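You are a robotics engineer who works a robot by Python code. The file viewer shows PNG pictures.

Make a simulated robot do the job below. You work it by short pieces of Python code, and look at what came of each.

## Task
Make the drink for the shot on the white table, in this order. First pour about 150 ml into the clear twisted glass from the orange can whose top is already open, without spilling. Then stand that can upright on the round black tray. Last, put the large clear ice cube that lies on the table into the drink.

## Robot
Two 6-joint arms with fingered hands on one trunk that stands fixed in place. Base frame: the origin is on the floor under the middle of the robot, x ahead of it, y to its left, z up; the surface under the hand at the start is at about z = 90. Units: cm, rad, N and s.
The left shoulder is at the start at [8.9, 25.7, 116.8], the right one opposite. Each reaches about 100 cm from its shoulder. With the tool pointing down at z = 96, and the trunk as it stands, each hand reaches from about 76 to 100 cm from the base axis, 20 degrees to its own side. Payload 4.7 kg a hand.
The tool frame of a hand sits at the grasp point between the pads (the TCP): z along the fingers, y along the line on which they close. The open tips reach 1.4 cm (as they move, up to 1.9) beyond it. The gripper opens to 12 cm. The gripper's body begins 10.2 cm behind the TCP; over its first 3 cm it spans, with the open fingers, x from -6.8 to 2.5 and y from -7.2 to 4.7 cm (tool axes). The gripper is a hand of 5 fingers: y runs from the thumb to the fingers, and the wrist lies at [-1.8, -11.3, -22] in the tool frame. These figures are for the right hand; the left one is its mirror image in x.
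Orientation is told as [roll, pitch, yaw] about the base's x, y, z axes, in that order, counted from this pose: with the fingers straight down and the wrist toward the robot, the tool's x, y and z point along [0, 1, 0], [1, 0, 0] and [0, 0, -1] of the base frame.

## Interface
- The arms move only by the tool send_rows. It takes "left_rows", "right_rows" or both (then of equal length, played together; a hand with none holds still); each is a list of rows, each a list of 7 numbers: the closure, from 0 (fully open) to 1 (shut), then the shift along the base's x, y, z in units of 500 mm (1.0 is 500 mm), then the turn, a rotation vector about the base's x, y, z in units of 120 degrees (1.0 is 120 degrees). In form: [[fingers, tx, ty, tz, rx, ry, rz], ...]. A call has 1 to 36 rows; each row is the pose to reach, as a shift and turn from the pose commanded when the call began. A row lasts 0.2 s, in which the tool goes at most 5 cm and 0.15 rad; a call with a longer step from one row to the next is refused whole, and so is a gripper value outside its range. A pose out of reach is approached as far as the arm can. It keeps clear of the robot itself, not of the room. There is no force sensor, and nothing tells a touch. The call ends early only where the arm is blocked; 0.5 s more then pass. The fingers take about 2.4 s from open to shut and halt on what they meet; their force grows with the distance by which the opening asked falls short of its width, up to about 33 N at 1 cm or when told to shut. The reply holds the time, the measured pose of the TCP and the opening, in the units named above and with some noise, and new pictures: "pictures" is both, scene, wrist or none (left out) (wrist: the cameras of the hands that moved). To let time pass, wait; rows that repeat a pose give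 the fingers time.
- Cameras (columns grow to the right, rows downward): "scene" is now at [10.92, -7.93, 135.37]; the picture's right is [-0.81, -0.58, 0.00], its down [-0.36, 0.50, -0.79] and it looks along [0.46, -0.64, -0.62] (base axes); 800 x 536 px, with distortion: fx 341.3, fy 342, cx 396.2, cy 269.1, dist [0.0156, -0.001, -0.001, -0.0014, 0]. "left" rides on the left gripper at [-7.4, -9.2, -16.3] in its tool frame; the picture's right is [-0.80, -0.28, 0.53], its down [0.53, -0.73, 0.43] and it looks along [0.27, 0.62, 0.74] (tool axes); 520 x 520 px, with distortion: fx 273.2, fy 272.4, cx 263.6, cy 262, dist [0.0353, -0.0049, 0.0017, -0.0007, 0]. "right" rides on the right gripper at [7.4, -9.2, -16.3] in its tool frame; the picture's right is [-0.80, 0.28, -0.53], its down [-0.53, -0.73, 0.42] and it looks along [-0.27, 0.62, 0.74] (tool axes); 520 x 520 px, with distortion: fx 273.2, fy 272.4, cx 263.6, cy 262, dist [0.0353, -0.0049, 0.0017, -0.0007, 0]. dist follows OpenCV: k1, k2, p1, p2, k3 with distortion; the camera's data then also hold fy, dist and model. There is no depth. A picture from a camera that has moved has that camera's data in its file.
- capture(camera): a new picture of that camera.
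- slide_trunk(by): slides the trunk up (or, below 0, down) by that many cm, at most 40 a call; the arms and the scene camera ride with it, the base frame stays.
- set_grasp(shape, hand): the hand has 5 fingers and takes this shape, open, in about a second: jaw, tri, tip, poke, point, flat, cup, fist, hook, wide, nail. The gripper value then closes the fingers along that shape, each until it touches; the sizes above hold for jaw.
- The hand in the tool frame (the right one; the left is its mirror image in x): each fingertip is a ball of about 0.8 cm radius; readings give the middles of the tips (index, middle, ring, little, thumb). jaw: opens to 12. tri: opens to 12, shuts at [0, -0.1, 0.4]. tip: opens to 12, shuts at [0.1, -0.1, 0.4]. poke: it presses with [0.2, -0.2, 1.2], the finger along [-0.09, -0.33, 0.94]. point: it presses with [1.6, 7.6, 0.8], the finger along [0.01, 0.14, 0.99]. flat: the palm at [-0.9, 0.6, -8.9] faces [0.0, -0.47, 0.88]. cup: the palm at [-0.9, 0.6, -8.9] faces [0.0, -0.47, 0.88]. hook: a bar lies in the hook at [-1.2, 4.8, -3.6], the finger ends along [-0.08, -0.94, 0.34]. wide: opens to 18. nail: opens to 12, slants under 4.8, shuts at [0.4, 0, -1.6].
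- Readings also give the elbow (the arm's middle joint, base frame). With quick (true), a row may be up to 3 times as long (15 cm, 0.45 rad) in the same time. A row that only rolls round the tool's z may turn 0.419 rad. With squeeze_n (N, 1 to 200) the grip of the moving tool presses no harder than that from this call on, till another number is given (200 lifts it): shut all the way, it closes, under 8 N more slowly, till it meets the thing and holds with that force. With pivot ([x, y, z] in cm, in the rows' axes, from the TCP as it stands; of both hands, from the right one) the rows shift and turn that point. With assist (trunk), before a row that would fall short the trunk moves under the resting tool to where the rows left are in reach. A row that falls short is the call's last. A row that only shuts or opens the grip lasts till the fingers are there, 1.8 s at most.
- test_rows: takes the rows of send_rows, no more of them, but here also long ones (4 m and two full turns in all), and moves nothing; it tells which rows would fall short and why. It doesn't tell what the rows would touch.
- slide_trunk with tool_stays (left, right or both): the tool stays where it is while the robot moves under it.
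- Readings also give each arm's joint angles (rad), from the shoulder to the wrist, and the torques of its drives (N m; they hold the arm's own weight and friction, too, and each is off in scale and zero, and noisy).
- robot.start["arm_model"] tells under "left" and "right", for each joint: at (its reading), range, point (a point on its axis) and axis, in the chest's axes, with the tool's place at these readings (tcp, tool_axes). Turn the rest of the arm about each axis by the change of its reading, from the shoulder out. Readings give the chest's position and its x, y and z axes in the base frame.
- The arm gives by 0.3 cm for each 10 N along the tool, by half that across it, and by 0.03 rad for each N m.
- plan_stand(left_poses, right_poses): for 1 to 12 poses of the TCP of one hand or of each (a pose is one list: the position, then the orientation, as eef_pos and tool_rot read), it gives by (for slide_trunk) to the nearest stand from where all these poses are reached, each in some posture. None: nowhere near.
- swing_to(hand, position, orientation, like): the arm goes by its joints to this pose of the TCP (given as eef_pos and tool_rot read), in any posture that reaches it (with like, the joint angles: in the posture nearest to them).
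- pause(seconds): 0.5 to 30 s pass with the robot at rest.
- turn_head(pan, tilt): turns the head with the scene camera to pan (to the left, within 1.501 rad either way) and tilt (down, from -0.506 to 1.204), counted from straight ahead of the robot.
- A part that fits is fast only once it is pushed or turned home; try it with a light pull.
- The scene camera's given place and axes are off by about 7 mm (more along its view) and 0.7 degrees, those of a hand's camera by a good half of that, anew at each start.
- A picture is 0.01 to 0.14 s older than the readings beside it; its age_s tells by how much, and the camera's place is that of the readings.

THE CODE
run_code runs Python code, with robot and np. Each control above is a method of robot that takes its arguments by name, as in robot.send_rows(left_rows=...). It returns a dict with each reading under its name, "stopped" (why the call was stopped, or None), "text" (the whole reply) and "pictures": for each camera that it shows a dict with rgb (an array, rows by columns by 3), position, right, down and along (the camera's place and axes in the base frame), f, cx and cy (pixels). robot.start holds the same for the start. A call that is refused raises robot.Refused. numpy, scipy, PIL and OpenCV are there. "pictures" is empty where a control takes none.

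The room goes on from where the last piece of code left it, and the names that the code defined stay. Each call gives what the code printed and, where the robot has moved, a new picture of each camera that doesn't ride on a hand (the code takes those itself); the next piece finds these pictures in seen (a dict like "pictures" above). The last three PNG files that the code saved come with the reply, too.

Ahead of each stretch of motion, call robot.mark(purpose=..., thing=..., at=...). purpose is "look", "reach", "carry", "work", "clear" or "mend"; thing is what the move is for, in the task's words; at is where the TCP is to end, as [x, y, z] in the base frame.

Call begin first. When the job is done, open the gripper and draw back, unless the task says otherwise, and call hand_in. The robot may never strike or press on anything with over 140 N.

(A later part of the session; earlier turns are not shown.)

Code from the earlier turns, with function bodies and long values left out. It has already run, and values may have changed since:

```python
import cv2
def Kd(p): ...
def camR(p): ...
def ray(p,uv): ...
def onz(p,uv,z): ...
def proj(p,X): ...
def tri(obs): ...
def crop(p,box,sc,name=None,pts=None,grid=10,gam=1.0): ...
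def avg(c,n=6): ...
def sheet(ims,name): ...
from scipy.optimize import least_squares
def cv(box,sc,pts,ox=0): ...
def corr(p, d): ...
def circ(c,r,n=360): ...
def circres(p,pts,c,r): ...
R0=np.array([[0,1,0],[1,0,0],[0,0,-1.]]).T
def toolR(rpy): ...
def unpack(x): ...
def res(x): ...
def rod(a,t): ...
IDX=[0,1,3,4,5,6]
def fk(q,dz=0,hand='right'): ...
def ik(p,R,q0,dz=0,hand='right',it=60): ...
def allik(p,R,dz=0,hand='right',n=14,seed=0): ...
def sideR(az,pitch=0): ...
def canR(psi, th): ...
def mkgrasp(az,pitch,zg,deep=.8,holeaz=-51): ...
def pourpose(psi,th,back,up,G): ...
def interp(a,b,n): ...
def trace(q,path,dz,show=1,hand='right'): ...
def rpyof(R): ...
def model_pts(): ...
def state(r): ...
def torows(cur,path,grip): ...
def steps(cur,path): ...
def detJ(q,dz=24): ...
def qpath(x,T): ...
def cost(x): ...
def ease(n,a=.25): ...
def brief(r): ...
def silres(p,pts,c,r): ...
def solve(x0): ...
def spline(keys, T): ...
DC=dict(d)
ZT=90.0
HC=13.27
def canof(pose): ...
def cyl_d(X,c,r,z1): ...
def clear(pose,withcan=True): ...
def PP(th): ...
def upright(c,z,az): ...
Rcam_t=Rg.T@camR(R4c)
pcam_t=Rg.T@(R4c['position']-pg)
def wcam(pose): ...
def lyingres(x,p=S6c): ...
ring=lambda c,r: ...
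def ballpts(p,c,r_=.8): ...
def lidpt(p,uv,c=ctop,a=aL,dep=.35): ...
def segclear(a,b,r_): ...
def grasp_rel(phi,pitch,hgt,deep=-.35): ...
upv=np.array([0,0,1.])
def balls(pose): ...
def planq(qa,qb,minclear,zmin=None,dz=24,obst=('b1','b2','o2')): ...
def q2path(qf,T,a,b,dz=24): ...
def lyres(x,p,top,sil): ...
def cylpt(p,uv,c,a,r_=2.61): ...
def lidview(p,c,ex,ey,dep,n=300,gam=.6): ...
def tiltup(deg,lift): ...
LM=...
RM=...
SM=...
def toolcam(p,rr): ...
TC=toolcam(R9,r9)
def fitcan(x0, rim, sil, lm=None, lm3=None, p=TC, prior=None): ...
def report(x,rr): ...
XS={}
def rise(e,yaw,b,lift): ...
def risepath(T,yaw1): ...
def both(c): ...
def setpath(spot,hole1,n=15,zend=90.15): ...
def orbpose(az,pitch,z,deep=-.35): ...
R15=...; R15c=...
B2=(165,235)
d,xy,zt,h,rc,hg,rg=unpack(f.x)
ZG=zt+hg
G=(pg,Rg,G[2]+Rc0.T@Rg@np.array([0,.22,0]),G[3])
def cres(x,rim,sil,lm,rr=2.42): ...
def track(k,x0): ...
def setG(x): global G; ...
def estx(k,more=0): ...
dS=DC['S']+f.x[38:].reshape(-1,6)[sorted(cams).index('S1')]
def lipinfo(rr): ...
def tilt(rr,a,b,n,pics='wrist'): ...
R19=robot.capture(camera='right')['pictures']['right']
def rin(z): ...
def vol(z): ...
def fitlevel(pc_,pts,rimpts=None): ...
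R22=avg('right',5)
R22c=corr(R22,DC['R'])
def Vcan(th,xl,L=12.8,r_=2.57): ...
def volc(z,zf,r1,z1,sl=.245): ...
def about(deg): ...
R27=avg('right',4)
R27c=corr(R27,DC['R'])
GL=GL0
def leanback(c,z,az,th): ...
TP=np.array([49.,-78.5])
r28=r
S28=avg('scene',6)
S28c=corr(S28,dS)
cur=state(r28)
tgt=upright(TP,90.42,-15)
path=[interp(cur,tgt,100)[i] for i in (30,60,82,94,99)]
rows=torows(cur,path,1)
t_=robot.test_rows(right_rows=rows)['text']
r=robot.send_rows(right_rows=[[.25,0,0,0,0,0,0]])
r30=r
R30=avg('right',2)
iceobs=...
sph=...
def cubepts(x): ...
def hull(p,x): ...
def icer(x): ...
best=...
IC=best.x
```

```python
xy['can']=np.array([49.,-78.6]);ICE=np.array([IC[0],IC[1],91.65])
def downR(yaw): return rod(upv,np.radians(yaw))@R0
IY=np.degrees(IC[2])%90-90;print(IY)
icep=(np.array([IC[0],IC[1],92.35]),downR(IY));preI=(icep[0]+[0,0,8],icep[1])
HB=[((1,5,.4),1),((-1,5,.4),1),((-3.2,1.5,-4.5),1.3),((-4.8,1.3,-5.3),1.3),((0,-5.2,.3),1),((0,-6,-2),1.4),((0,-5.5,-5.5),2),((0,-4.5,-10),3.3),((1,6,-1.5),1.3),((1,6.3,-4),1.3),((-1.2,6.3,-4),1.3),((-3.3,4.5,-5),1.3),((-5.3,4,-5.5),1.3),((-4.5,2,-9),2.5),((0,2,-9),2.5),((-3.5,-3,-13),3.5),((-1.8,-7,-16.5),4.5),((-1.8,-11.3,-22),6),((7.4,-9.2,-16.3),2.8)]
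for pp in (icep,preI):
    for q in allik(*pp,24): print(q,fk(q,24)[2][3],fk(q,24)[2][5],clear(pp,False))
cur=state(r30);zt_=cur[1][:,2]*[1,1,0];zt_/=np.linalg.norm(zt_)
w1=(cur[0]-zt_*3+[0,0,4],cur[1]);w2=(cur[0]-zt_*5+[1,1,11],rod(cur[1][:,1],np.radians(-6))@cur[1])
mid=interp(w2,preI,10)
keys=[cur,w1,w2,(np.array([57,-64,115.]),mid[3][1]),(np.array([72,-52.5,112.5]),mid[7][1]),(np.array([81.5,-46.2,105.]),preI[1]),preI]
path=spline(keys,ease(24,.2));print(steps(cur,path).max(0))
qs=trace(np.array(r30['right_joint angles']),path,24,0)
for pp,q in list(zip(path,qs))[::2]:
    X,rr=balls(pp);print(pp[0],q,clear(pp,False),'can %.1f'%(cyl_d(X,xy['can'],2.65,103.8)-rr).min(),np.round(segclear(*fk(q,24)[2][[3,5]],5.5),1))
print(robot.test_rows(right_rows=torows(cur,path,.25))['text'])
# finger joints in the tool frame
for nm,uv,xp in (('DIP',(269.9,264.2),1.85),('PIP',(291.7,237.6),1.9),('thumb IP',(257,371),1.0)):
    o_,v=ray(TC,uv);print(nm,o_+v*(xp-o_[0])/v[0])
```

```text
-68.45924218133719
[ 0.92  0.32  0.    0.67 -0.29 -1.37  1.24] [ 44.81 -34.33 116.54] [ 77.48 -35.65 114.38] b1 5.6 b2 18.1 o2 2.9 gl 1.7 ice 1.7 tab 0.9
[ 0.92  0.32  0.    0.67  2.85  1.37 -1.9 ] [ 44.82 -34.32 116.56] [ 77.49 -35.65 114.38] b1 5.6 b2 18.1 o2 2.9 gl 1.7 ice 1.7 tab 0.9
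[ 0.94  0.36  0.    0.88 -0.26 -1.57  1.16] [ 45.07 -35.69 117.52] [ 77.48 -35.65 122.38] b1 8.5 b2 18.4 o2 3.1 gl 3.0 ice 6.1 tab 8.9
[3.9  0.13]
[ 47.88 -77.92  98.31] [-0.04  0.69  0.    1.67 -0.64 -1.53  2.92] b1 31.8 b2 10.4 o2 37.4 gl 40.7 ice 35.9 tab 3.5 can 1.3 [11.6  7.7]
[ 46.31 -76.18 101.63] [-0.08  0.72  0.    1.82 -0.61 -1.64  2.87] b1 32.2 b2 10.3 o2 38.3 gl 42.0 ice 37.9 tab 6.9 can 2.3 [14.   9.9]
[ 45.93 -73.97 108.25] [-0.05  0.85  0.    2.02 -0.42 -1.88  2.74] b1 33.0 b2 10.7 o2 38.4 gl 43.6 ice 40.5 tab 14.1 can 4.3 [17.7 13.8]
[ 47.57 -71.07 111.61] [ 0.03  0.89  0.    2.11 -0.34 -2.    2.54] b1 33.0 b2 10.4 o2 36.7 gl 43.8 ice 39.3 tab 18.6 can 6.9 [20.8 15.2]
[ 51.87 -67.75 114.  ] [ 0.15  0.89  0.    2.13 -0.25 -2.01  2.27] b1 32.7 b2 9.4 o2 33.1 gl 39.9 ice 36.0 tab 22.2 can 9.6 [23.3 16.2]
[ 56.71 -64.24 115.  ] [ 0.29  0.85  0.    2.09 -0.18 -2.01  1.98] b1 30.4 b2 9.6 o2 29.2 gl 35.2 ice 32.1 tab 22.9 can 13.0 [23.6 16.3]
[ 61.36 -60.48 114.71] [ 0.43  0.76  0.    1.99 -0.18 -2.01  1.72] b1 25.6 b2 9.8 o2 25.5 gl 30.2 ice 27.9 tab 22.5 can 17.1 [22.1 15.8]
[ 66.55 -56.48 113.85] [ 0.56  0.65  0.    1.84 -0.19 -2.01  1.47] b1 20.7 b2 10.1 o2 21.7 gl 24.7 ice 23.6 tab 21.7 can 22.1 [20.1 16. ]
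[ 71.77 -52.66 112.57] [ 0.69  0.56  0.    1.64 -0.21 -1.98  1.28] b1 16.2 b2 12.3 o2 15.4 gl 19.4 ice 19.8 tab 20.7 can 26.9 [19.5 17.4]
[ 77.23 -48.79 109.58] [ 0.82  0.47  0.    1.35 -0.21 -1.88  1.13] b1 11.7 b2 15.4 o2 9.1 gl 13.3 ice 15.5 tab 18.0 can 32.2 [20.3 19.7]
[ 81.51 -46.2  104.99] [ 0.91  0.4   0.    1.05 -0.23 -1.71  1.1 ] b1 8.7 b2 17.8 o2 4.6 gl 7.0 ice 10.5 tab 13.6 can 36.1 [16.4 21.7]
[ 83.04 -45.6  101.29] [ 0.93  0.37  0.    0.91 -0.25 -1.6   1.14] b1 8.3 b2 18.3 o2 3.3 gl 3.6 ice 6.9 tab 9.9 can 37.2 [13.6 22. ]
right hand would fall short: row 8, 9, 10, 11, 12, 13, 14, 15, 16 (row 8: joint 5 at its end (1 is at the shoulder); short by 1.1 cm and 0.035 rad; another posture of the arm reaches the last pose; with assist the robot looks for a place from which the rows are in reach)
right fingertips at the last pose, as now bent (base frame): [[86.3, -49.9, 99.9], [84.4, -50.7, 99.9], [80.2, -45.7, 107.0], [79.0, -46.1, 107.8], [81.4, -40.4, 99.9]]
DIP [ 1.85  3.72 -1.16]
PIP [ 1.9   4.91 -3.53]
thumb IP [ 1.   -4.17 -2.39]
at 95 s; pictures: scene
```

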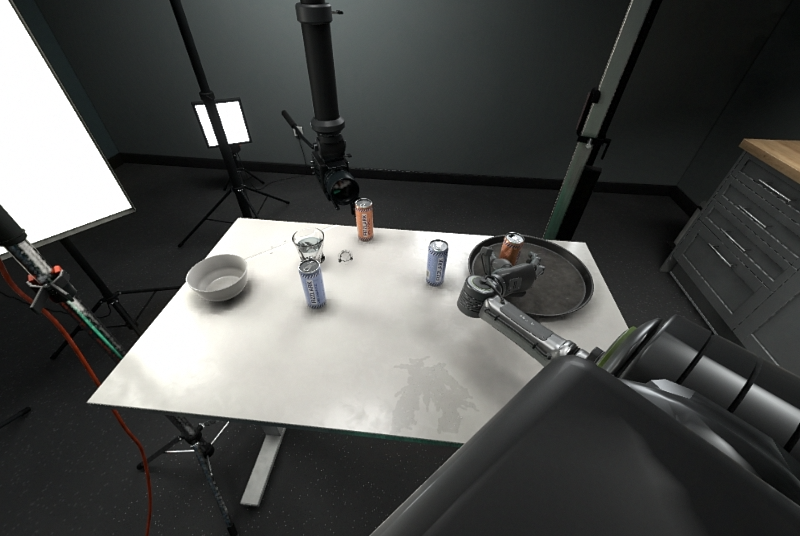

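```python
w2=(cur[0]-zt_*5+[0.5,0.5,8.5],cur[1])
q2_=trace(np.array(r30['right_joint angles']),interp(cur,w2,5),24,0)[-1];qb=ik(*preI,[.94,.36,0,.88,-.26,-1.57,1.16],24)[0]
qf=planq(q2_,qb,5.0,None,obst=('b2','can','b1'))
pj=q2path(qf,np.array([.2,.4,.6,.8]),w2,preI)
keys=[cur,w1,w2]+pj[:-1]+[(pj[-1][0]+[0,0,1.5],pj[-1][1]),preI]
path=spline(keys,ease(24,.2));print(steps(cur,path).max(0))
qs=trace(np.array(r30['right_joint angles']),path,24,0)
for pp,q in list(zip(path,qs))[::2]:
    X,rr=balls(pp);print(pp[0],q,clear(pp,False),'can %.1f'%(cyl_d(X,xy['can'],2.65,103.8)-rr).min(),np.round(segclear(*fk(q,24)[2][[3,5]],5.5),1))
print(robot.test_rows(right_rows=torows(cur,path,.25))['text'])
for yw in (-68,-45,-25,0):
    q,e=ik(np.r_[GL,99.0],downR(yw),qb,24);print(yw,q,e,clear((np.r_[GL,99.0],downR(yw)),False))
```

```text
[3.95 0.1 ]
[ 47.95 -77.97  98.27] [-0.04  0.69  0.    1.67 -0.64 -1.53  2.92] b1 31.8 b2 10.3 o2 37.3 gl 40.6 ice 35.8 tab 3.5 can 1.3 [11.6  7.6]
[ 46.4  -76.33 101.33] [-0.08  0.72  0.    1.81 -0.61 -1.63  2.87] b1 32.2 b2 10.4 o2 38.2 gl 41.9 ice 37.8 tab 6.6 can 2.2 [13.8  9.9]
[ 45.55 -73.78 106.61] [-0.08  0.77  0.    1.98 -0.57 -1.78  2.79] b1 32.3 b2 10.1 o2 38.5 gl 43.1 ice 40.1 tab 11.9 can 3.8 [17.  11.3]
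[ 50.56 -69.61 109.32] [ 0.05  0.71  0.    2.02 -0.6  -1.84  2.48] b1 28.6 b2 6.4 o2 33.1 gl 40.0 ice 35.2 tab 15.7 can 4.6 [17.5 10. ]
[ 55.73 -65.9  109.8 ] [ 0.19  0.64  0.    1.99 -0.6  -1.85  2.21] b1 25.0 b2 4.5 o2 27.8 gl 34.2 ice 30.1 tab 17.5 can 7.9 [18.2  9. ]
[ 60.39 -62.73 109.87] [ 0.32  0.59  0.    1.92 -0.55 -1.88  1.97] b1 22.8 b2 4.5 o2 23.5 gl 29.3 ice 25.5 tab 17.6 can 12.3 [18.8  9.6]
[ 64.79 -60.01 108.82] [ 0.42  0.56  0.    1.81 -0.49 -1.88  1.8 ] b1 20.7 b2 5.0 o2 19.7 gl 24.6 ice 21.0 tab 16.5 can 16.3 [18.3 10.7]
[ 69.06 -57.4  106.95] [ 0.52  0.52  0.    1.67 -0.41 -1.86  1.65] b1 17.8 b2 5.3 o2 16.4 gl 19.7 ice 16.5 tab 14.7 can 19.7 [17.6 12.1]
[ 73.4  -54.53 105.88] [ 0.64  0.48  0.    1.5  -0.34 -1.83  1.51] b1 14.6 b2 6.8 o2 12.1 gl 15.0 ice 13.0 tab 13.9 can 24.0 [17.7 14.4]
[ 77.53 -51.43 104.69] [ 0.76  0.45  0.    1.3  -0.29 -1.77  1.36] b1 11.8 b2 10.7 o2 6.9 gl 10.5 ice 10.3 tab 12.9 can 28.8 [16.4 17.2]
[ 80.97 -48.17 102.53] [ 0.85  0.4   0.    1.08 -0.27 -1.67  1.24] b1 9.5 b2 14.9 o2 3.3 gl 6.1 ice 7.8 tab 11.0 can 33.6 [14.4 19.7]
[ 82.89 -46.04 100.77] [ 0.92  0.37  0.    0.92 -0.26 -1.59  1.17] b1 8.6 b2 17.7 o2 3.0 gl 3.6 ice 6.5 tab 9.4 can 36.6 [13.1 21.5]
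every row is in reach
right fingertips at the last pose, as now bent (base frame): [[86.3, -49.9, 99.9], [84.4, -50.7, 99.9], [80.2, -45.7, 107.0], [79.0, -46.1, 107.8], [81.4, -40.4, 99.9]]
-68 [ 1.17  0.25  0.    0.39 -0.34 -1.34  1.31] 0.030273253326843424 b1 9.6 b2 27.5 o2 9.4 gl -0.5 ice 6.3 tab 7.6
-45 [ 1.04  0.29  0.    0.66 -0.19 -1.26  0.88] 8.863601797701495e-05 b1 8.1 b2 28.6 o2 9.2 gl -0.5 ice 7.9 tab 7.6
-25 [ 0.96  0.34  0.    0.79  0.03 -1.18  0.5 ] 1.4263492164358197e-05 b1 7.7 b2 28.2 o2 9.3 gl -0.5 ice 8.4 tab 7.6
0 [ 0.96  0.41  0.    0.75  0.39 -1.08 -0.04] 4.725571328933923e-05 b1 8.4 b2 25.0 o2 10.9 gl -0.5 ice 6.6 tab 7.6
at 95 s; pictures: scene
```

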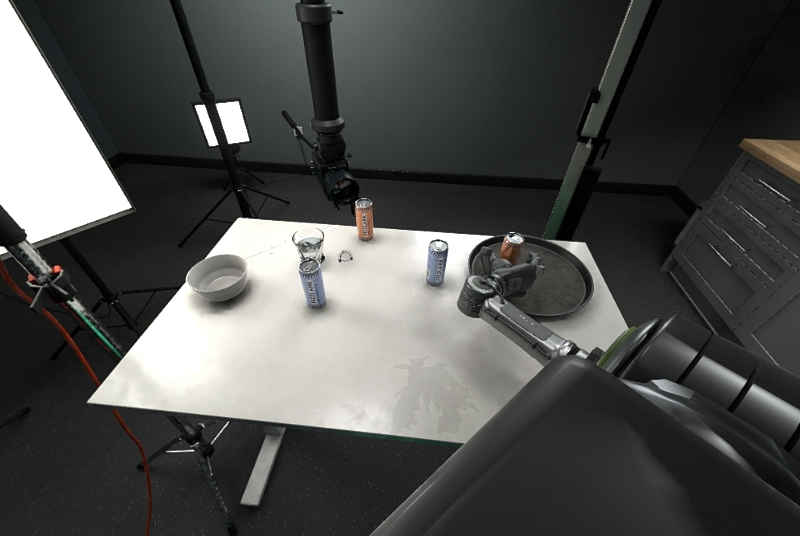

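```python
robot.mark(purpose='reach',thing='large clear ice cube',at=[float(v) for v in icep[0]])
r=robot.send_rows(right_rows=torows(cur,path,.25));brief(r);r31=r
r=robot.set_grasp(shape='tip',hand='right');brief(r);r31=r
R31=avg('right',4);R31c=corr(R31,DC['R'])
crop(R31,(0,0,520,520),2,'a.png',grid=20,gam=.8,pts=np.vstack([hull(R31c,IC)[:,0],proj(R31c,circ([*GL,ZG],4.44,40))]))
H=hull(R31c,IC)[:,0];c_=H.mean(0).astype(int)
crop(R31,(c_[0]-45,c_[1]-45,c_[0]+45,c_[1]+45),10,'b.png',gam=.8,pts=H)
```

```text
t 100.6 stopped None 
 pos [83.44, -45.49, 100.4] rot [-0.005, -0.002, -1.194] w 9.03 
 q [0.925, 0.36, 0.0, 0.918, -0.264, -1.595, 1.147] 
 tau [34.18, 12.12, -1.06, 9.95, -1.26, 0.28, 0.25] elb [44.97, -35.48, 117.36] chest [0.72, -0.2, 137.53] 
 tips [[1.1, 5.36, 0.52], [-1.01, 5.35, 0.42], [-3.0, -0.88, -6.59], [-4.27, -0.86, -7.41], [0.0, -5.42, 0.45]]
["right joints allow a turn about the tool's z of: [0.349, -1.92]"]
t 101.5 stopped None 
 pos [83.42, -45.5, 100.4] rot [-0.005, -0.003, -1.194] w 11.51 
 q [0.925, 0.36, 0.0, 0.92, -0.264, -1.595, 1.147] 
 tau [34.88, 12.65, -0.89, 9.27, -1.2, 0.34, 0.17] elb [44.97, -35.48, 117.36] chest [0.71, -0.21, 137.53] 
 tips [[0.0, 6.68, 0.38], [-1.13, -0.46, -5.08], [-3.0, -0.88, -6.59], [-4.27, -0.86, -7.41], [0.08, -6.82, 0.3]]
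at 101 s; pictures: scene, a.png, b.png
```

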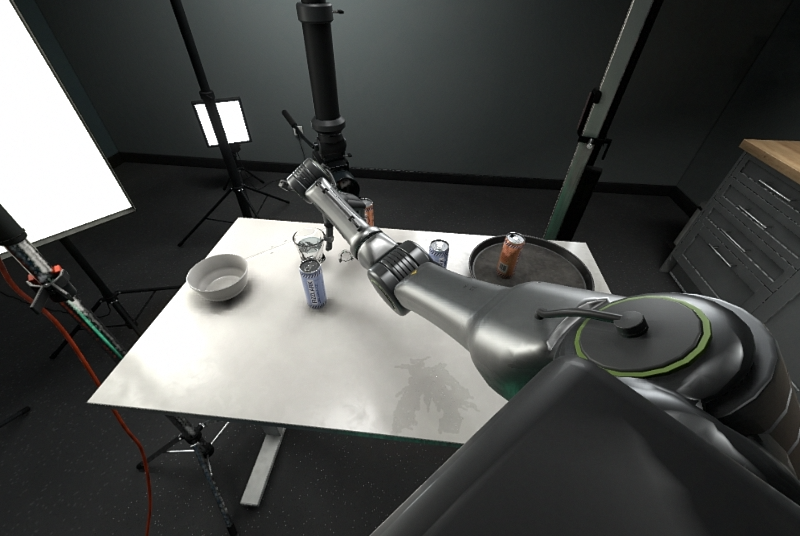

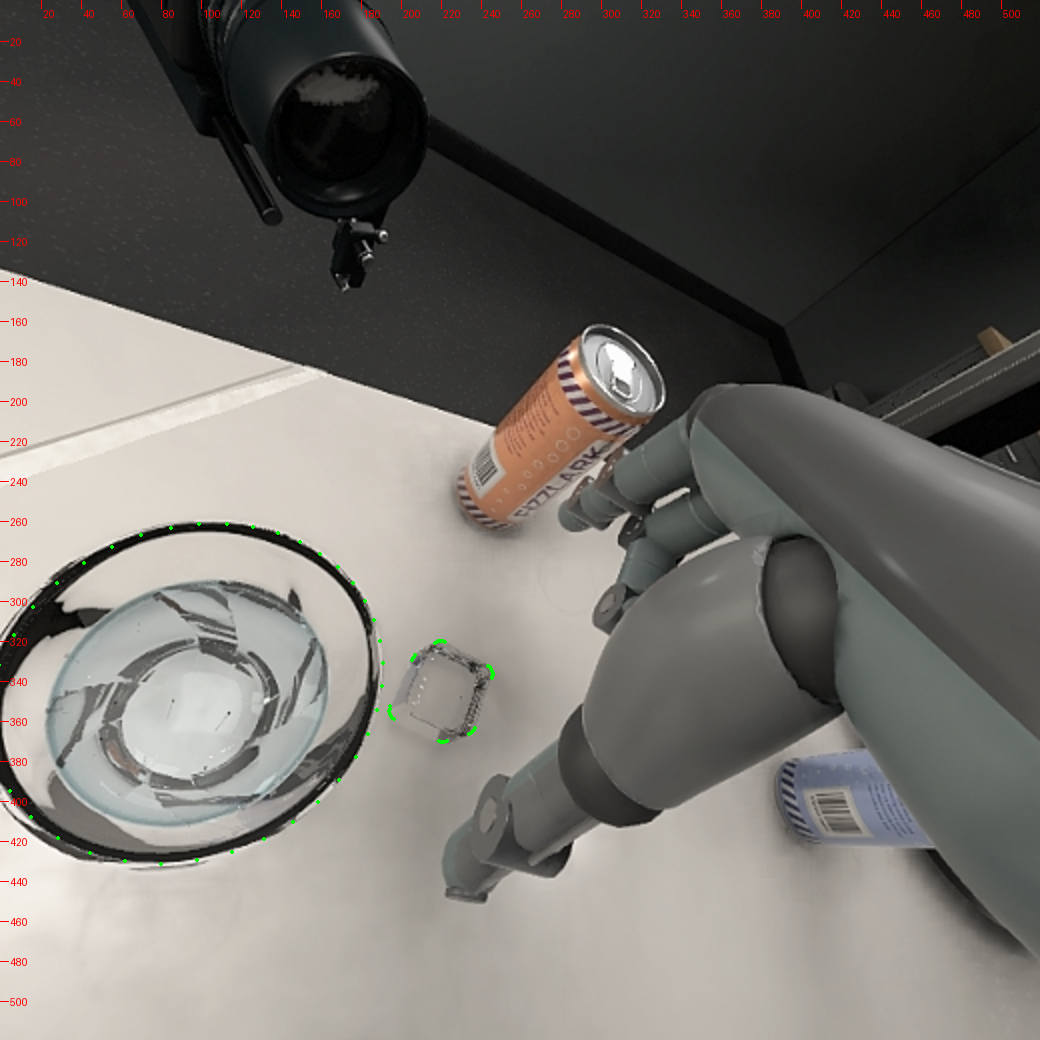

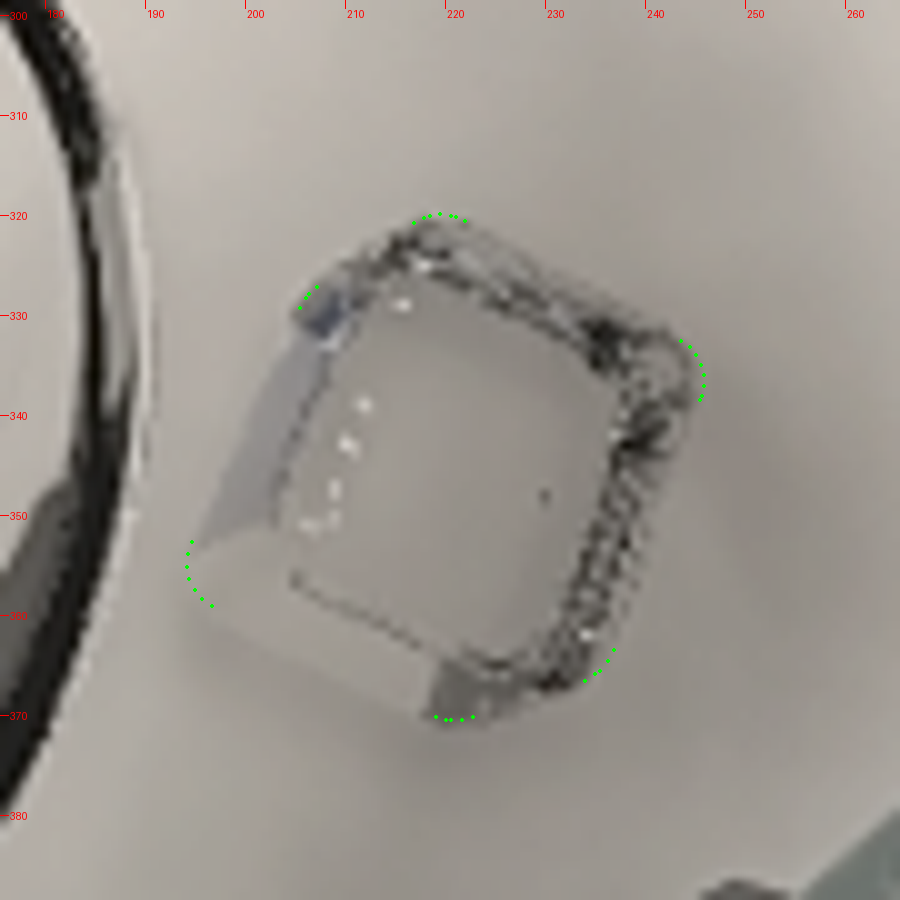

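```python
rimw=[(x/2-.5,y/2-.5) for x,y in [(210,521),(320,553),(381,660),(345,775),(250,848),(150,868),(40,828),(20,620),(100,548)]]
g=least_squares(lambda x:circres(R31c,rimw,[x[0],x[1],ZG],x[2]),[*GL,4.5]);print('rim',g.x)
lvw=[(x/2-.5,y/2-.5) for x,y in [(205,580),(290,608),(329,680),(295,765),(220,817),(150,828),(75,795),(46,720),(70,655),(130,600)]]
g=least_squares(lambda x:circres(R31c,lvw,[g.x[0],g.x[1],x[0]],x[1]),[96.6,3.7]);print('level',g.x,np.abs(g.fun).max(),[volc(g.x[0],zf,g.x[1],g.x[0]) for zf in (91.6,91.9)])
cur=state(r31);icep=(np.array([83.28,-45.52,92.35]),downR(IY))
path=[interp(cur,icep,100)[int(round(t*100))-1] for t in ease(8)]
r=robot.send_rows(right_rows=torows(cur,path,np.minimum(.55,np.linspace(.1,.68,8))));brief(r);r32=r
R32=avg('right',3);R32c=corr(R32,DC['R'])
crop(R32,(190,240,350,400),6,'a.png',gam=.8,pts=hull(R32c,IC)[:,0],grid=20)
ps_,Rs_=state(r);print('ice in tool',Rs_.T@(ICE-ps_))
```

```text
rim [ 89.42 -37.69   4.49]
level [96.22  3.69] 2.321835029790821 [np.float64(143.0588371284709), np.float64(136.72660992560185)]
t 103.7 stopped None 
 pos [83.6, -45.93, 94.49] rot [0.017, -0.05, -1.199] w 4.93 
 q [0.901, 0.323, 0.0, 0.768, -0.333, -1.408, 1.239] 
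 tau [10.98, -4.91, -1.1, -0.78, 5.11, -1.1, -0.19] elb [44.07, -34.53, 115.95] chest [0.11, -0.03, 137.62] 
 tips [[-0.15, 3.44, 0.36], [-1.07, -0.4, -5.91], [-2.9, -0.87, -6.9], [-4.28, -1.01, -7.61], [0.16, -2.07, 0.09]]
["right joints allow a turn about the tool's z of: [0.175, -1.745]"]
ice in tool [-0.19 -0.61  2.81]
at 104 s; pictures: scene, a.png
```

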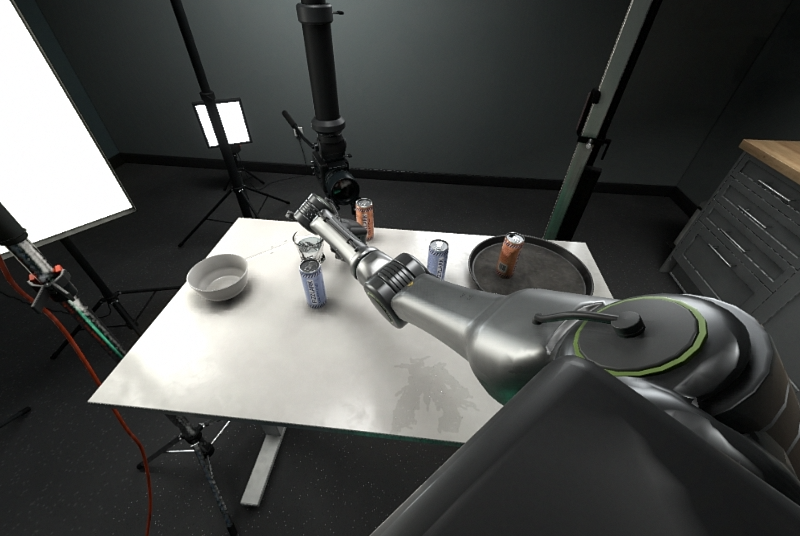

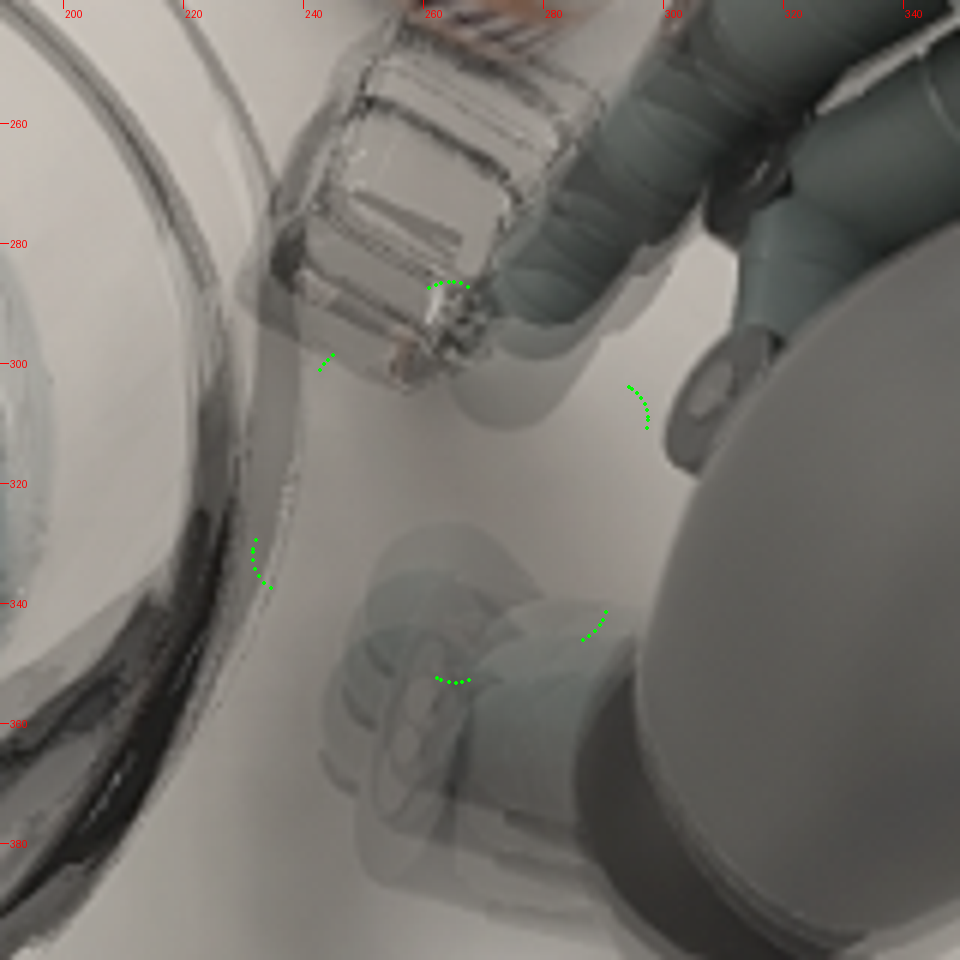

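```python
R33=avg('right',3);R33c=corr(R33,DC['R']);S33=avg('scene',4);print({k:v for k,v in R33.items() if k!='rgb'});print(r32['text'])
crop(R33,(0,0,520,520),2,'a.png',grid=20,gam=.8,pts=np.vstack([hull(R33c,IC)[:,0],proj(R33c,circ([*GL,ZG],4.44,40)),proj(R33c,circ([*xy['o2'],103.27],2.46,30)),proj(R33c,circ([*xy['o2'],90.4],2.55,30))]))
crop(S33,(270,185,400,315),8,'b.png',gam=.8,pts=proj(corr(S33,dS),np.vstack([circ([*GL,ZG],4.44,30),circ([*xy['b1'],103.27],2.46,20)])))
```

```text
{'position': array([ 86.59, -34.21, 108.76]), 'right': array([-0.65, -0.56,  0.52]), 'down': array([-0.76,  0.49, -0.43]), 'along': array([-0.02, -0.67, -0.74]), 'f': 273.2, 'cx': 263.6, 'cy': 262.0, 'fy': 272.4, 'dist': array([ 0.04, -0.  ,  0.  , -0.  ,  0.  ]), 'model': 'radial', 'age_s': 0.097}
time_s: 103.7
left_eef_pos: [70.19, -9.05, 163.2]
left_tool_rot: [0.001, 0.001, -0.001]
left_width: 11.97
left_shape: jaw
left_fingertips: [[-0.69, 6.78, 0.35], [1.34, 6.84, 0.53], [3.34, 6.95, -0.02], [5.1, 6.64, -2.27], [-0.01, -6.9, 0.23]]
left_joint angles: [2.142, 0.045, 0.0, 0.539, 0.22, -1.946, 0.524]
left_joint torques: [25.78, 15.36, 0.23, 6.06, -0.84, 1.63, 0.05]
left_elbow: [41.91, 8.02, 161.43]
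right_eef_pos: [83.6, -45.93, 94.49]
right_tool_rot: [0.017, -0.05, -1.199]
right_width: 4.93
right_shape: tip
right_fingertips: [[-0.15, 3.44, 0.36], [-1.07, -0.4, -5.91], [-2.9, -0.87, -6.9], [-4.28, -1.01, -7.61], [0.16, -2.07, 0.09]]
right_joint angles: [0.901, 0.323, 0.0, 0.768, -0.333, -1.408, 1.239]
right_joint torques: [10.98, -4.91, -1.1, -0.78, 5.11, -1.1, -0.19]
right_elbow: [44.07, -34.53, 115.95]
right joints allow a turn about the tool's z of: [0.175, -1.745]
trunk travel left (down, up): [-85.2, 8.8]
chest position: [0.11, -0.03, 137.62]
chest axes: [[1.0, -0.0006, -0.0014], [0.0006, 1.0, 0.0003], [0.0014, -0.0003, 1.0]]
head pan, tilt: [-0.681, 0.723]
at 104 s; pictures: a.png, b.png
```

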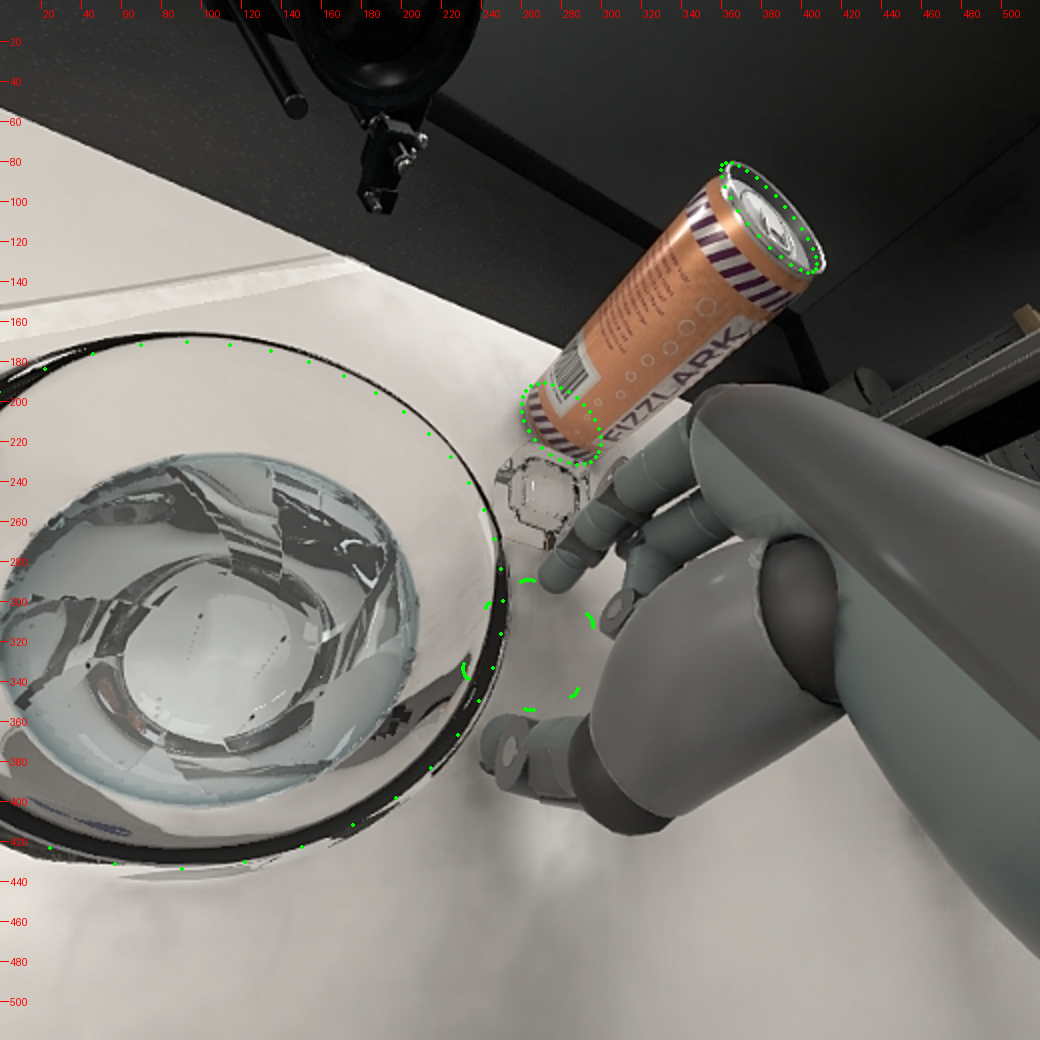

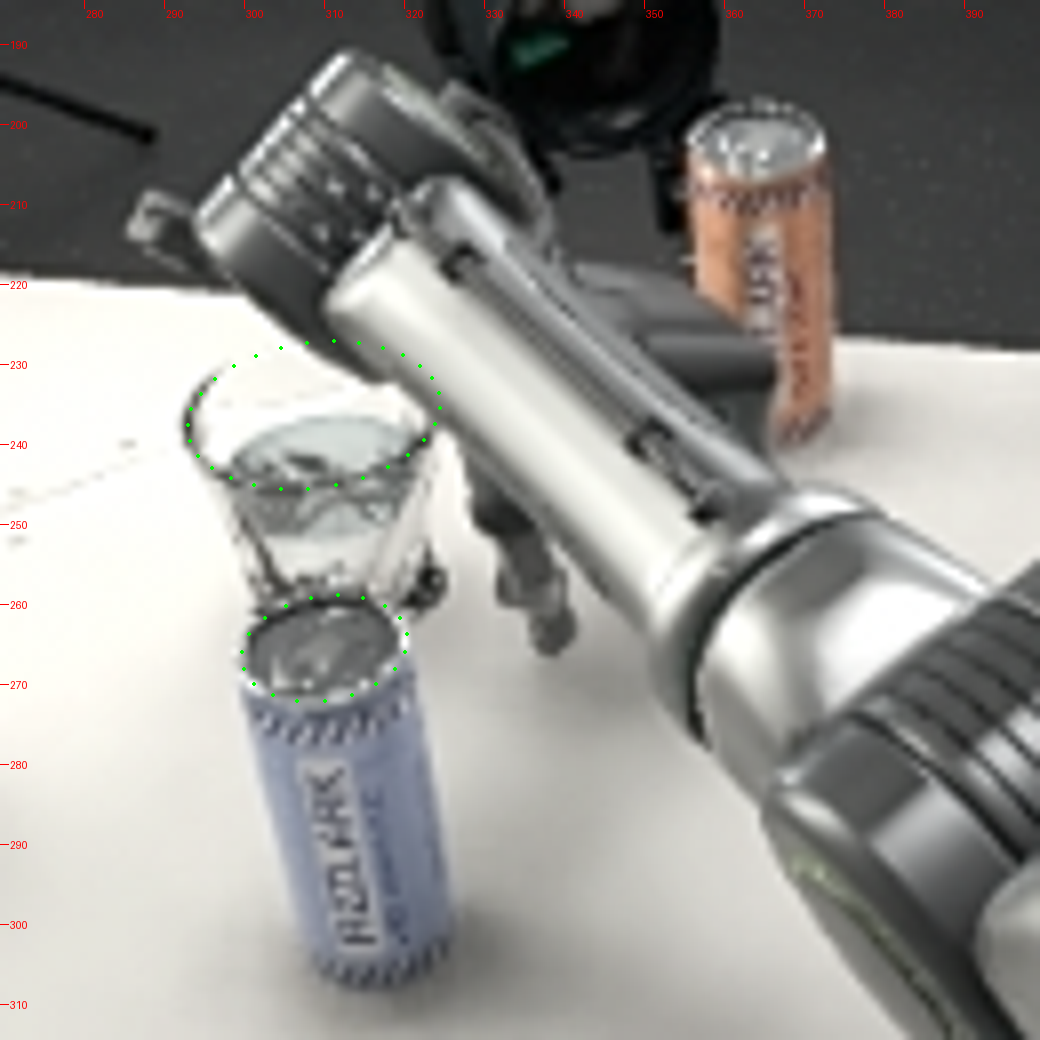

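```python
R34=avg('right',5);R34c=corr(R34,DC['R']);print(R34['position'],R34['age_s'])
crop(R34,(235,205,315,295),12,'a.png',gam=.8)
# wrench from the change of the torques
q=np.array(r32['right_joint angles']);P_,Rr,pts,axs=fk(q,24)
J=np.array([np.r_[np.cross(axs[i],P_-pts[i])/100,axs[i]] for i in IDX])
dt=(np.array(r32['right_joint torques'])-np.array(r31['right_joint torques']))[IDX]
w=np.linalg.lstsq(J,-dt,rcond=None)[0];print('force',w[:3],'in tool',Rr.T@w[:3],'moment in tool',Rr.T@w[3:])
for nm,t in (('thumb',[.16,-2.07,.9]),('index',[0,3.4,1]),('thumb base',[2.5,-5,-8])):
    A=np.array([np.cross(axs[i],P_+Rr@np.array(t)-pts[i])/100 for i in IDX]);F,res_,_,_=np.linalg.lstsq(A/np.array([3,3,2,1,1,.5])[:,None],-dt/np.array([3,3,2,1,1,.5]),rcond=None);print(nm,Rr.T@F,res_)
```

```text
[ 86.59 -34.21 108.76] 0.097
force [ 17.45 -10.02  29.63] in tool [ 13.11  17.18 -28.56] moment in tool [ 0.45 -3.77  1.91]
thumb [ -3.76  12.24 -34.05] [1.41]
index [ -4.22   7.98 -33.2 ] [0.98]
thumb base [-10.27  12.53 -37.28] [10.39]
at 104 s; pictures: a.png
```

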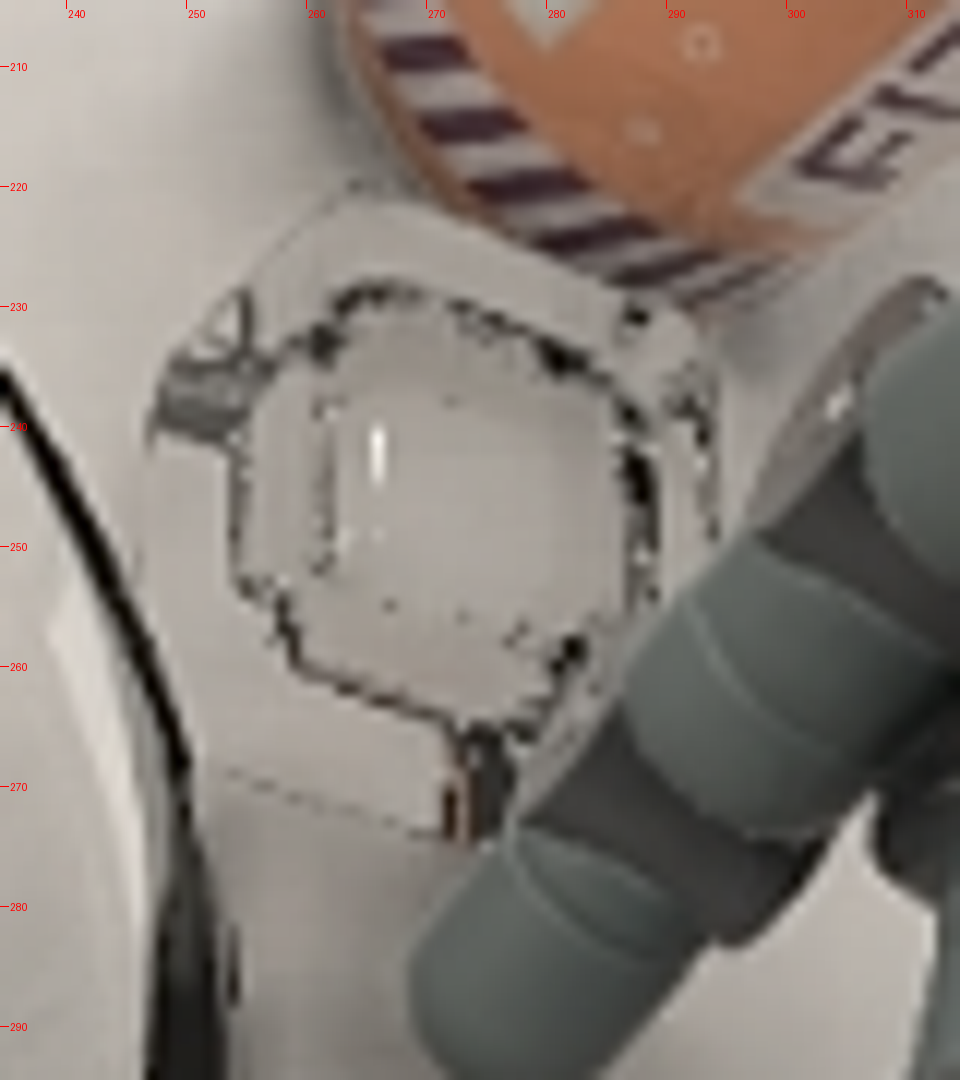

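```python
ob=cv((235,205),12,[(360,182),(290,230),(200,340),(148,430),(140,560),(230,772),(330,805),(450,840),(560,760),(722,540),(720,380),(680,310),(560,255),(450,210)])
def icer2(x,p_=R34c,ob=ob):
    H=hull(p_,np.r_[x,IC[3:]]);return [cv2.pointPolygonTest(H,(float(u),float(v)),True) for u,v in ob]
c0=onz(R34c,(270.5,247.5),91.65);print(c0)
best=None
for yw in (5,25,50,70):
    g=least_squares(icer2,[c0[0],c0[1],np.radians(yw)],diff_step=1e-3);print(g.x,np.degrees(g.x[2]),np.sqrt(np.mean(g.fun**2)))
    if best is None or g.cost<best.cost: best=g
IC2=np.r_[best.x,IC[3:]];crop(R34,(235,205,315,295),10,'a.png',gam=.8,pts=hull(R34c,IC2)[:,0])
print('to o2',xy['o2']-IC2[:2],np.linalg.norm(xy['o2']-IC2[:2]),'to glass',GL-IC2[:2])
pnow=R34c['position']-camR(R34c)@Rcam_t.T@pcam_t;Rnow=camR(R34c)@Rcam_t.T;print(pnow,rpyof(Rnow))
```

```text
[ 87.23 -51.24  91.65]
[ 87.39 -51.3    0.05] 2.871151729313908 2.709867332077685
[ 87.25 -51.13   0.64] 36.844942832774876 0.6757039295228553
[ 87.25 -51.13   0.64] 36.85550573889803 0.6757037432940071
[ 87.25 -51.13   0.64] 36.857067954620206 0.6757031042637188
to o2 [ 2.22 -6.15] 6.536829149143544 to glass [ 2.15 13.43]
[ 83.22 -45.19  92.53] [ 0.    0.   -1.19]
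at 104 s; pictures: a.png
```

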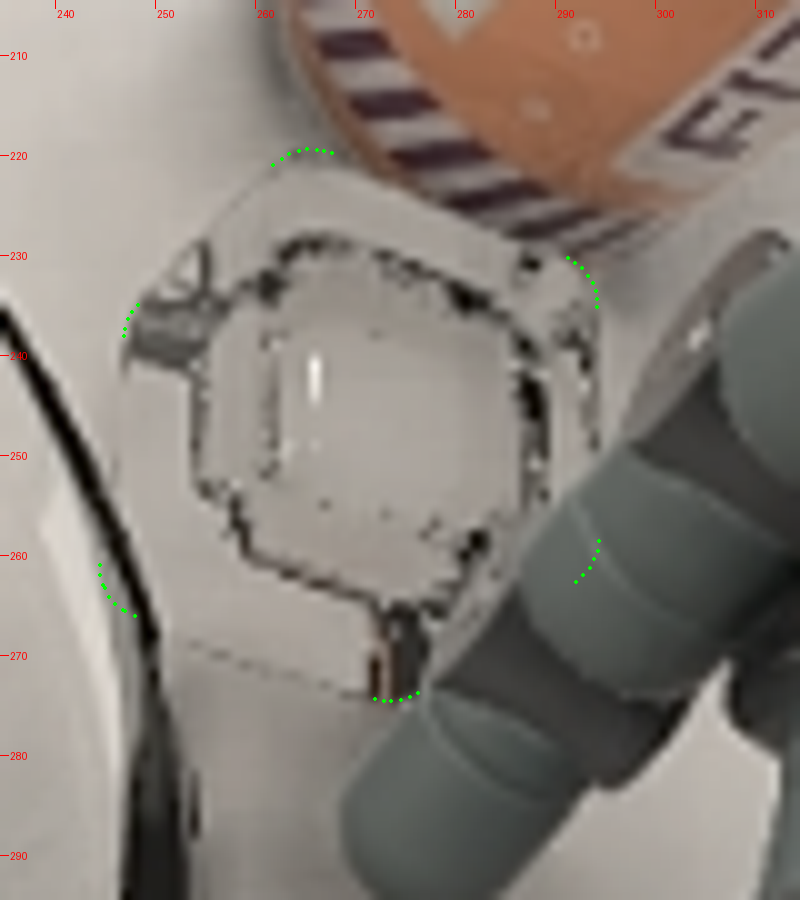

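```python
ICE=np.array([IC2[0],IC2[1],91.65])
for nm,uv,xp in (('mid DIP',(307,302),-.3),('mid PIP',(317,265),-.3),('idx PIP',(304,238),1.1)):
    o_,v=ray(TC,uv);print(nm,o_+v*(xp-o_[0])/v[0])
HB=[((0,3.5,.38),.85),((0.1,4.4,-1.3),1.15),((.4,5.4,-3.7),1.35),((.8,4.5,-6),1.3),((1,3.2,-8.7),1.7),((-1.1,.9,-3.7),1.2),((-1.2,3.5,-3.8),1.35),((-3.1,.8,-4.7),1.2),((-3.3,3.4,-4.8),1.35),((-4.8,.7,-5.7),1.2),((-5.3,3,-6),1.35),((-4.3,-.9,-7.4),.9),((-5.2,2.6,-9.3),1.6),((-2,3,-9),1.8),((-4.3,-1.5,-11.5),2.5),
((0,-3.5,.3),.85),((0,-4.6,-2.3),1.3),((0,-5.2,-5.5),1.8),((-.3,-4.3,-10),3.1),((0,0,-11),2.6),((-3,-3.5,-13.5),3.5),((-1.8,-7,-16.5),4.5),((-1.8,-11.3,-22),6),((7.4,-9.2,-16.3),2.8),((3,-8.5,-16.5),2)]
def leanR(yaw,pitch,roll):
    R=downR(yaw);return R@rod(np.array([0,1.,0]),np.radians(-pitch))@rod(np.array([1.,0,0]),np.radians(-roll))
def clear2(pose):
    X,rr=balls(pose);o={n:(cyl_d(X,xy[n],2.65,ZT+HC)-rr).min() for n in ('b1','b2','o2')}
    zz=np.linspace(90,ZG,20);rg_=np.interp(zz,[90,92,ZG],[3.9,3.7,4.55]);dr=np.hypot(X[:,0]-GL[0],X[:,1]-GL[1])
    o['gl']=(np.hypot(dr[:,None]-rg_,X[:,2:3]-zz).min(1)-rr).min()
    Xi=np.abs((X-ICE)@rod(upv,IC2[2]))-1.23;o['ice']=(np.linalg.norm(np.maximum(Xi,0),axis=1)-.45-rr).min();o['tab']=(X[:,2]-rr).min()-ZT
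    return ' '.join('%s %.1f'%kv for kv in o.items())
for yw,pt,rl in ((37,0,0),(37,25,0),(37,30,0),(38,30,4),(38,34,4),(40,30,3)):
    R=leanR(yw,pt,rl);pose=(ICE+[0,0,.2]-R[:,2]*.35,R);print(yw,pt,rl,R[:,2],R[:,1],clear2(pose))
R=leanR(38,30,3);icep=(ICE+[0,0,.2]-R[:,2]*.35,R);preI=(icep[0]+[-.3,0,5],R)
cur=(pnow,Rnow)
m=interp(cur,preI,10)
keys=[cur,(pnow+[-.8,-.3,4],m[0][1]),(np.array([81,-47.5,99.5]),m[3][1]),(np.array([82,-49.5,100]),m[6][1]),(np.array([85,-50.8,99]),m[8][1]),preI]
path=spline(keys,ease(19,.2));print(steps(cur,path).max(0))
qs=trace(np.array(r32['right_joint angles']),path,24,0)
for pp,q in list(zip(path,qs)): print(pp[0],q,clear2(pp))
print(clear2(icep),robot.test_rows(right_rows=torows(cur,path+[icep],.55))['text'])
```

```text
mid DIP [-0.3   0.57 -3.78]
mid PIP [-0.3   3.55 -4.05]
idx PIP [ 1.1   5.3  -3.83]
37 0 0 [ 0.  0. -1.] [0.8 0.6 0. ] b1 16.0 b2 14.0 o2 -2.1 gl 4.4 ice 1.0 tab 1.0
37 25 0 [ 0.25 -0.34 -0.91] [0.8 0.6 0. ] b1 10.2 b2 10.8 o2 1.3 gl 1.9 ice 1.0 tab 1.0
37 30 0 [ 0.3  -0.4  -0.87] [0.8 0.6 0. ] b1 9.5 b2 10.4 o2 1.9 gl 1.5 ice 1.0 tab 1.0
38 30 4 [ 0.36 -0.35 -0.86] [0.76 0.64 0.06] b1 10.9 b2 8.6 o2 1.7 gl 2.1 ice 1.0 tab 0.8
38 34 4 [ 0.4  -0.4  -0.83] [0.76 0.64 0.06] b1 10.4 b2 8.2 o2 2.2 gl 1.8 ice 1.0 tab 0.8
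40 30 3 [ 0.36 -0.35 -0.86] [0.75 0.66 0.05] b1 11.2 b2 8.7 o2 1.8 gl 2.0 ice 1.0 tab 0.9
[1.65 0.12]
[ 83.06 -45.23  93.37] [ 0.9   0.32  0.    0.76 -0.29 -1.4   1.19] b1 5.8 b2 18.2 o2 4.3 gl 2.5 ice 0.9 tab 2.2
[ 82.78 -45.32  94.94] [ 0.87  0.33  0.    0.86 -0.29 -1.44  1.11] b1 6.6 b2 18.2 o2 4.4 gl 3.2 ice 1.9 tab 3.7
[ 82.41 -45.5   96.54] [ 0.83  0.34  0.    0.97 -0.28 -1.46  1.01] b1 7.6 b2 18.2 o2 4.6 gl 4.3 ice 3.1 tab 5.2
[ 82.03 -45.79  97.5 ] [ 0.8   0.35  0.    1.06 -0.26 -1.45  0.89] b1 7.9 b2 18.3 o2 4.7 gl 5.2 ice 3.9 tab 6.1
[ 81.64 -46.19  98.28] [ 0.76  0.37  0.    1.14 -0.23 -1.43  0.77] b1 7.9 b2 18.3 o2 4.9 gl 6.3 ice 4.7 tab 6.8
[ 81.3  -46.65  98.87] [ 0.73  0.38  0.    1.2  -0.2  -1.41  0.66] b1 7.3 b2 18.1 o2 5.1 gl 6.7 ice 5.2 tab 7.3
[ 81.07 -47.12  99.28] [ 0.7   0.4   0.    1.25 -0.15 -1.37  0.54] b1 6.9 b2 18.1 o2 5.2 gl 6.8 ice 5.6 tab 7.7
[ 81.   -47.55  99.52] [ 0.68  0.42  0.    1.28 -0.1  -1.33  0.43] b1 6.6 b2 18.1 o2 5.5 gl 6.7 ice 5.8 tab 7.9
[ 81.07 -47.96  99.68] [ 0.66  0.44  0.    1.3  -0.04 -1.28  0.31] b1 6.3 b2 17.8 o2 5.7 gl 6.6 ice 6.0 tab 8.0
[ 81.22 -48.38  99.82] [ 0.65  0.46  0.    1.31  0.03 -1.24  0.19] b1 6.2 b2 17.3 o2 5.5 gl 6.5 ice 6.1 tab 8.1
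[ 81.45 -48.79  99.92] [ 0.64  0.48  0.    1.32  0.1  -1.19  0.07] b1 6.3 b2 16.7 o2 5.3 gl 6.3 ice 6.1 tab 8.2
[ 81.75 -49.2   99.99] [ 0.63  0.51  0.    1.31  0.18 -1.14 -0.06] b1 6.7 b2 16.0 o2 5.1 gl 6.0 ice 6.1 tab 8.3
[ 82.11 -49.61  99.99] [ 0.63  0.53  0.    1.29  0.27 -1.1  -0.2 ] b1 7.4 b2 15.5 o2 4.9 gl 5.7 ice 6.1 tab 8.4
[ 82.86 -50.07  99.82] [ 0.64  0.55  0.    1.24  0.36 -1.05 -0.36] b1 8.1 b2 14.7 o2 4.5 gl 5.3 ice 5.8 tab 8.3
[ 83.92 -50.51  99.47] [ 0.66  0.56  0.    1.17  0.46 -1.   -0.53] b1 9.0 b2 13.9 o2 4.0 gl 4.8 ice 5.3 tab 8.0
[ 84.99 -50.8   99.01] [ 0.69  0.57  0.    1.09  0.56 -0.96 -0.71] b1 9.8 b2 13.3 o2 3.5 gl 4.1 ice 4.8 tab 7.6
[ 85.86 -50.93  98.28] [ 0.72  0.57  0.    1.    0.65 -0.93 -0.88] b1 10.5 b2 12.7 o2 2.8 gl 3.3 ice 4.2 tab 6.9
[ 86.5  -50.99  97.55] [ 0.74  0.57  0.    0.93  0.71 -0.91 -1.  ] b1 11.0 b2 12.3 o2 2.3 gl 2.8 ice 3.6 tab 6.3
[ 86.83 -51.    97.15] [ 0.76  0.57  0.    0.89  0.74 -0.9  -1.06] b1 11.2 b2 12.1 o2 2.1 gl 2.5 ice 3.3 tab 5.9
b1 10.6 b2 9.0 o2 1.8 gl 1.9 ice 1.0 tab 0.9 every row is in reach
right fingertips at the last pose, as now bent (base frame): [[90.1, -49.1, 91.7], [85.3, -50.2, 97.3], [85.7, -51.4, 99.1], [86.0, -52.1, 100.4], [84.5, -53.7, 91.4]]
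at 104 s; pictures: scene
```

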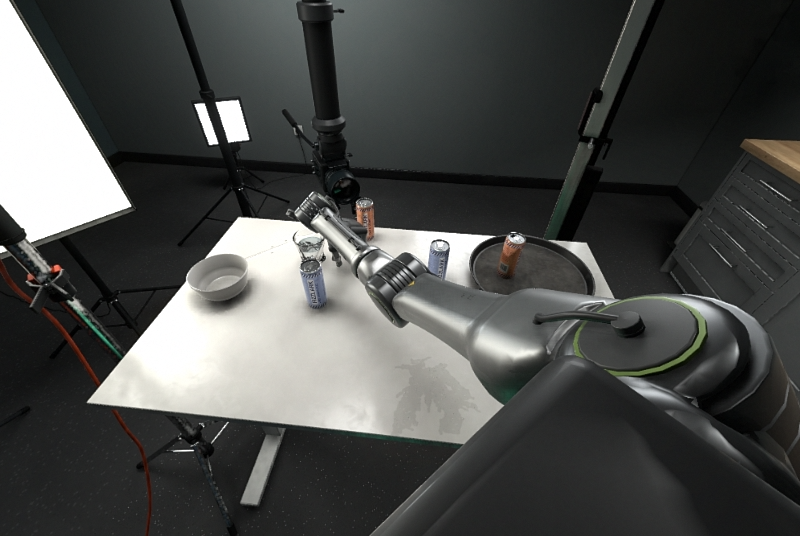

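```python
robot.mark(purpose='mend',thing='large clear ice cube that slid away',at=[float(v) for v in icep[0]])
cur=(pnow+[0.02,-.15,-.08],Rnow);keys[0]=cur;path=spline(keys,ease(20,.2))
r=robot.send_rows(right_rows=torows(cur,path,.55));brief(r);r35=r;print(preI[0],rpyof(preI[1]))
R35=avg('right',4);R35c=corr(R35,DC['R']);S35=avg('scene',4)
crop(R35,(0,0,520,520),2,'a.png',grid=20,gam=.8,pts=np.vstack([hull(R35c,IC2)[:,0],proj(R35c,circ([*GL,ZG],4.44,40))]))
H=hull(R35c,IC2)[:,0];c_=H.mean(0).astype(int);B5=(c_[0]-50,c_[1]-50);print(B5)
crop(R35,(c_[0]-50,c_[1]-50,c_[0]+50,c_[1]+50),10,'b.png',gam=.8,pts=H)
crop(S35,(280,180,410,290),8,'c.png',gam=.8)
```

```text
t 108.8 stopped None 
 pos [86.75, -51.16, 96.96] rot [-0.522, -0.047, 0.685] w 5.34 
 q [0.735, 0.574, 0.0, 0.941, 0.73, -0.913, -1.031] 
 tau [32.08, 16.45, -0.93, 9.72, 0.59, 1.16, 0.21] elb [38.71, -45.73, 114.09] chest [0.77, -0.31, 137.51] 
 tips [[-0.02, 3.41, 0.51], [-0.99, -0.5, -5.6], [-2.94, -1.02, -6.57], [-4.32, -1.07, -7.28], [0.03, -3.61, 0.36]]
["right joints allow a turn about the tool's z of: [2.269, -0.524]"]
[ 86.83 -51.    97.15] [-0.52 -0.05  0.69]
(np.int64(167), np.int64(270))
at 109 s; pictures: scene, a.png, b.png, c.png
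```

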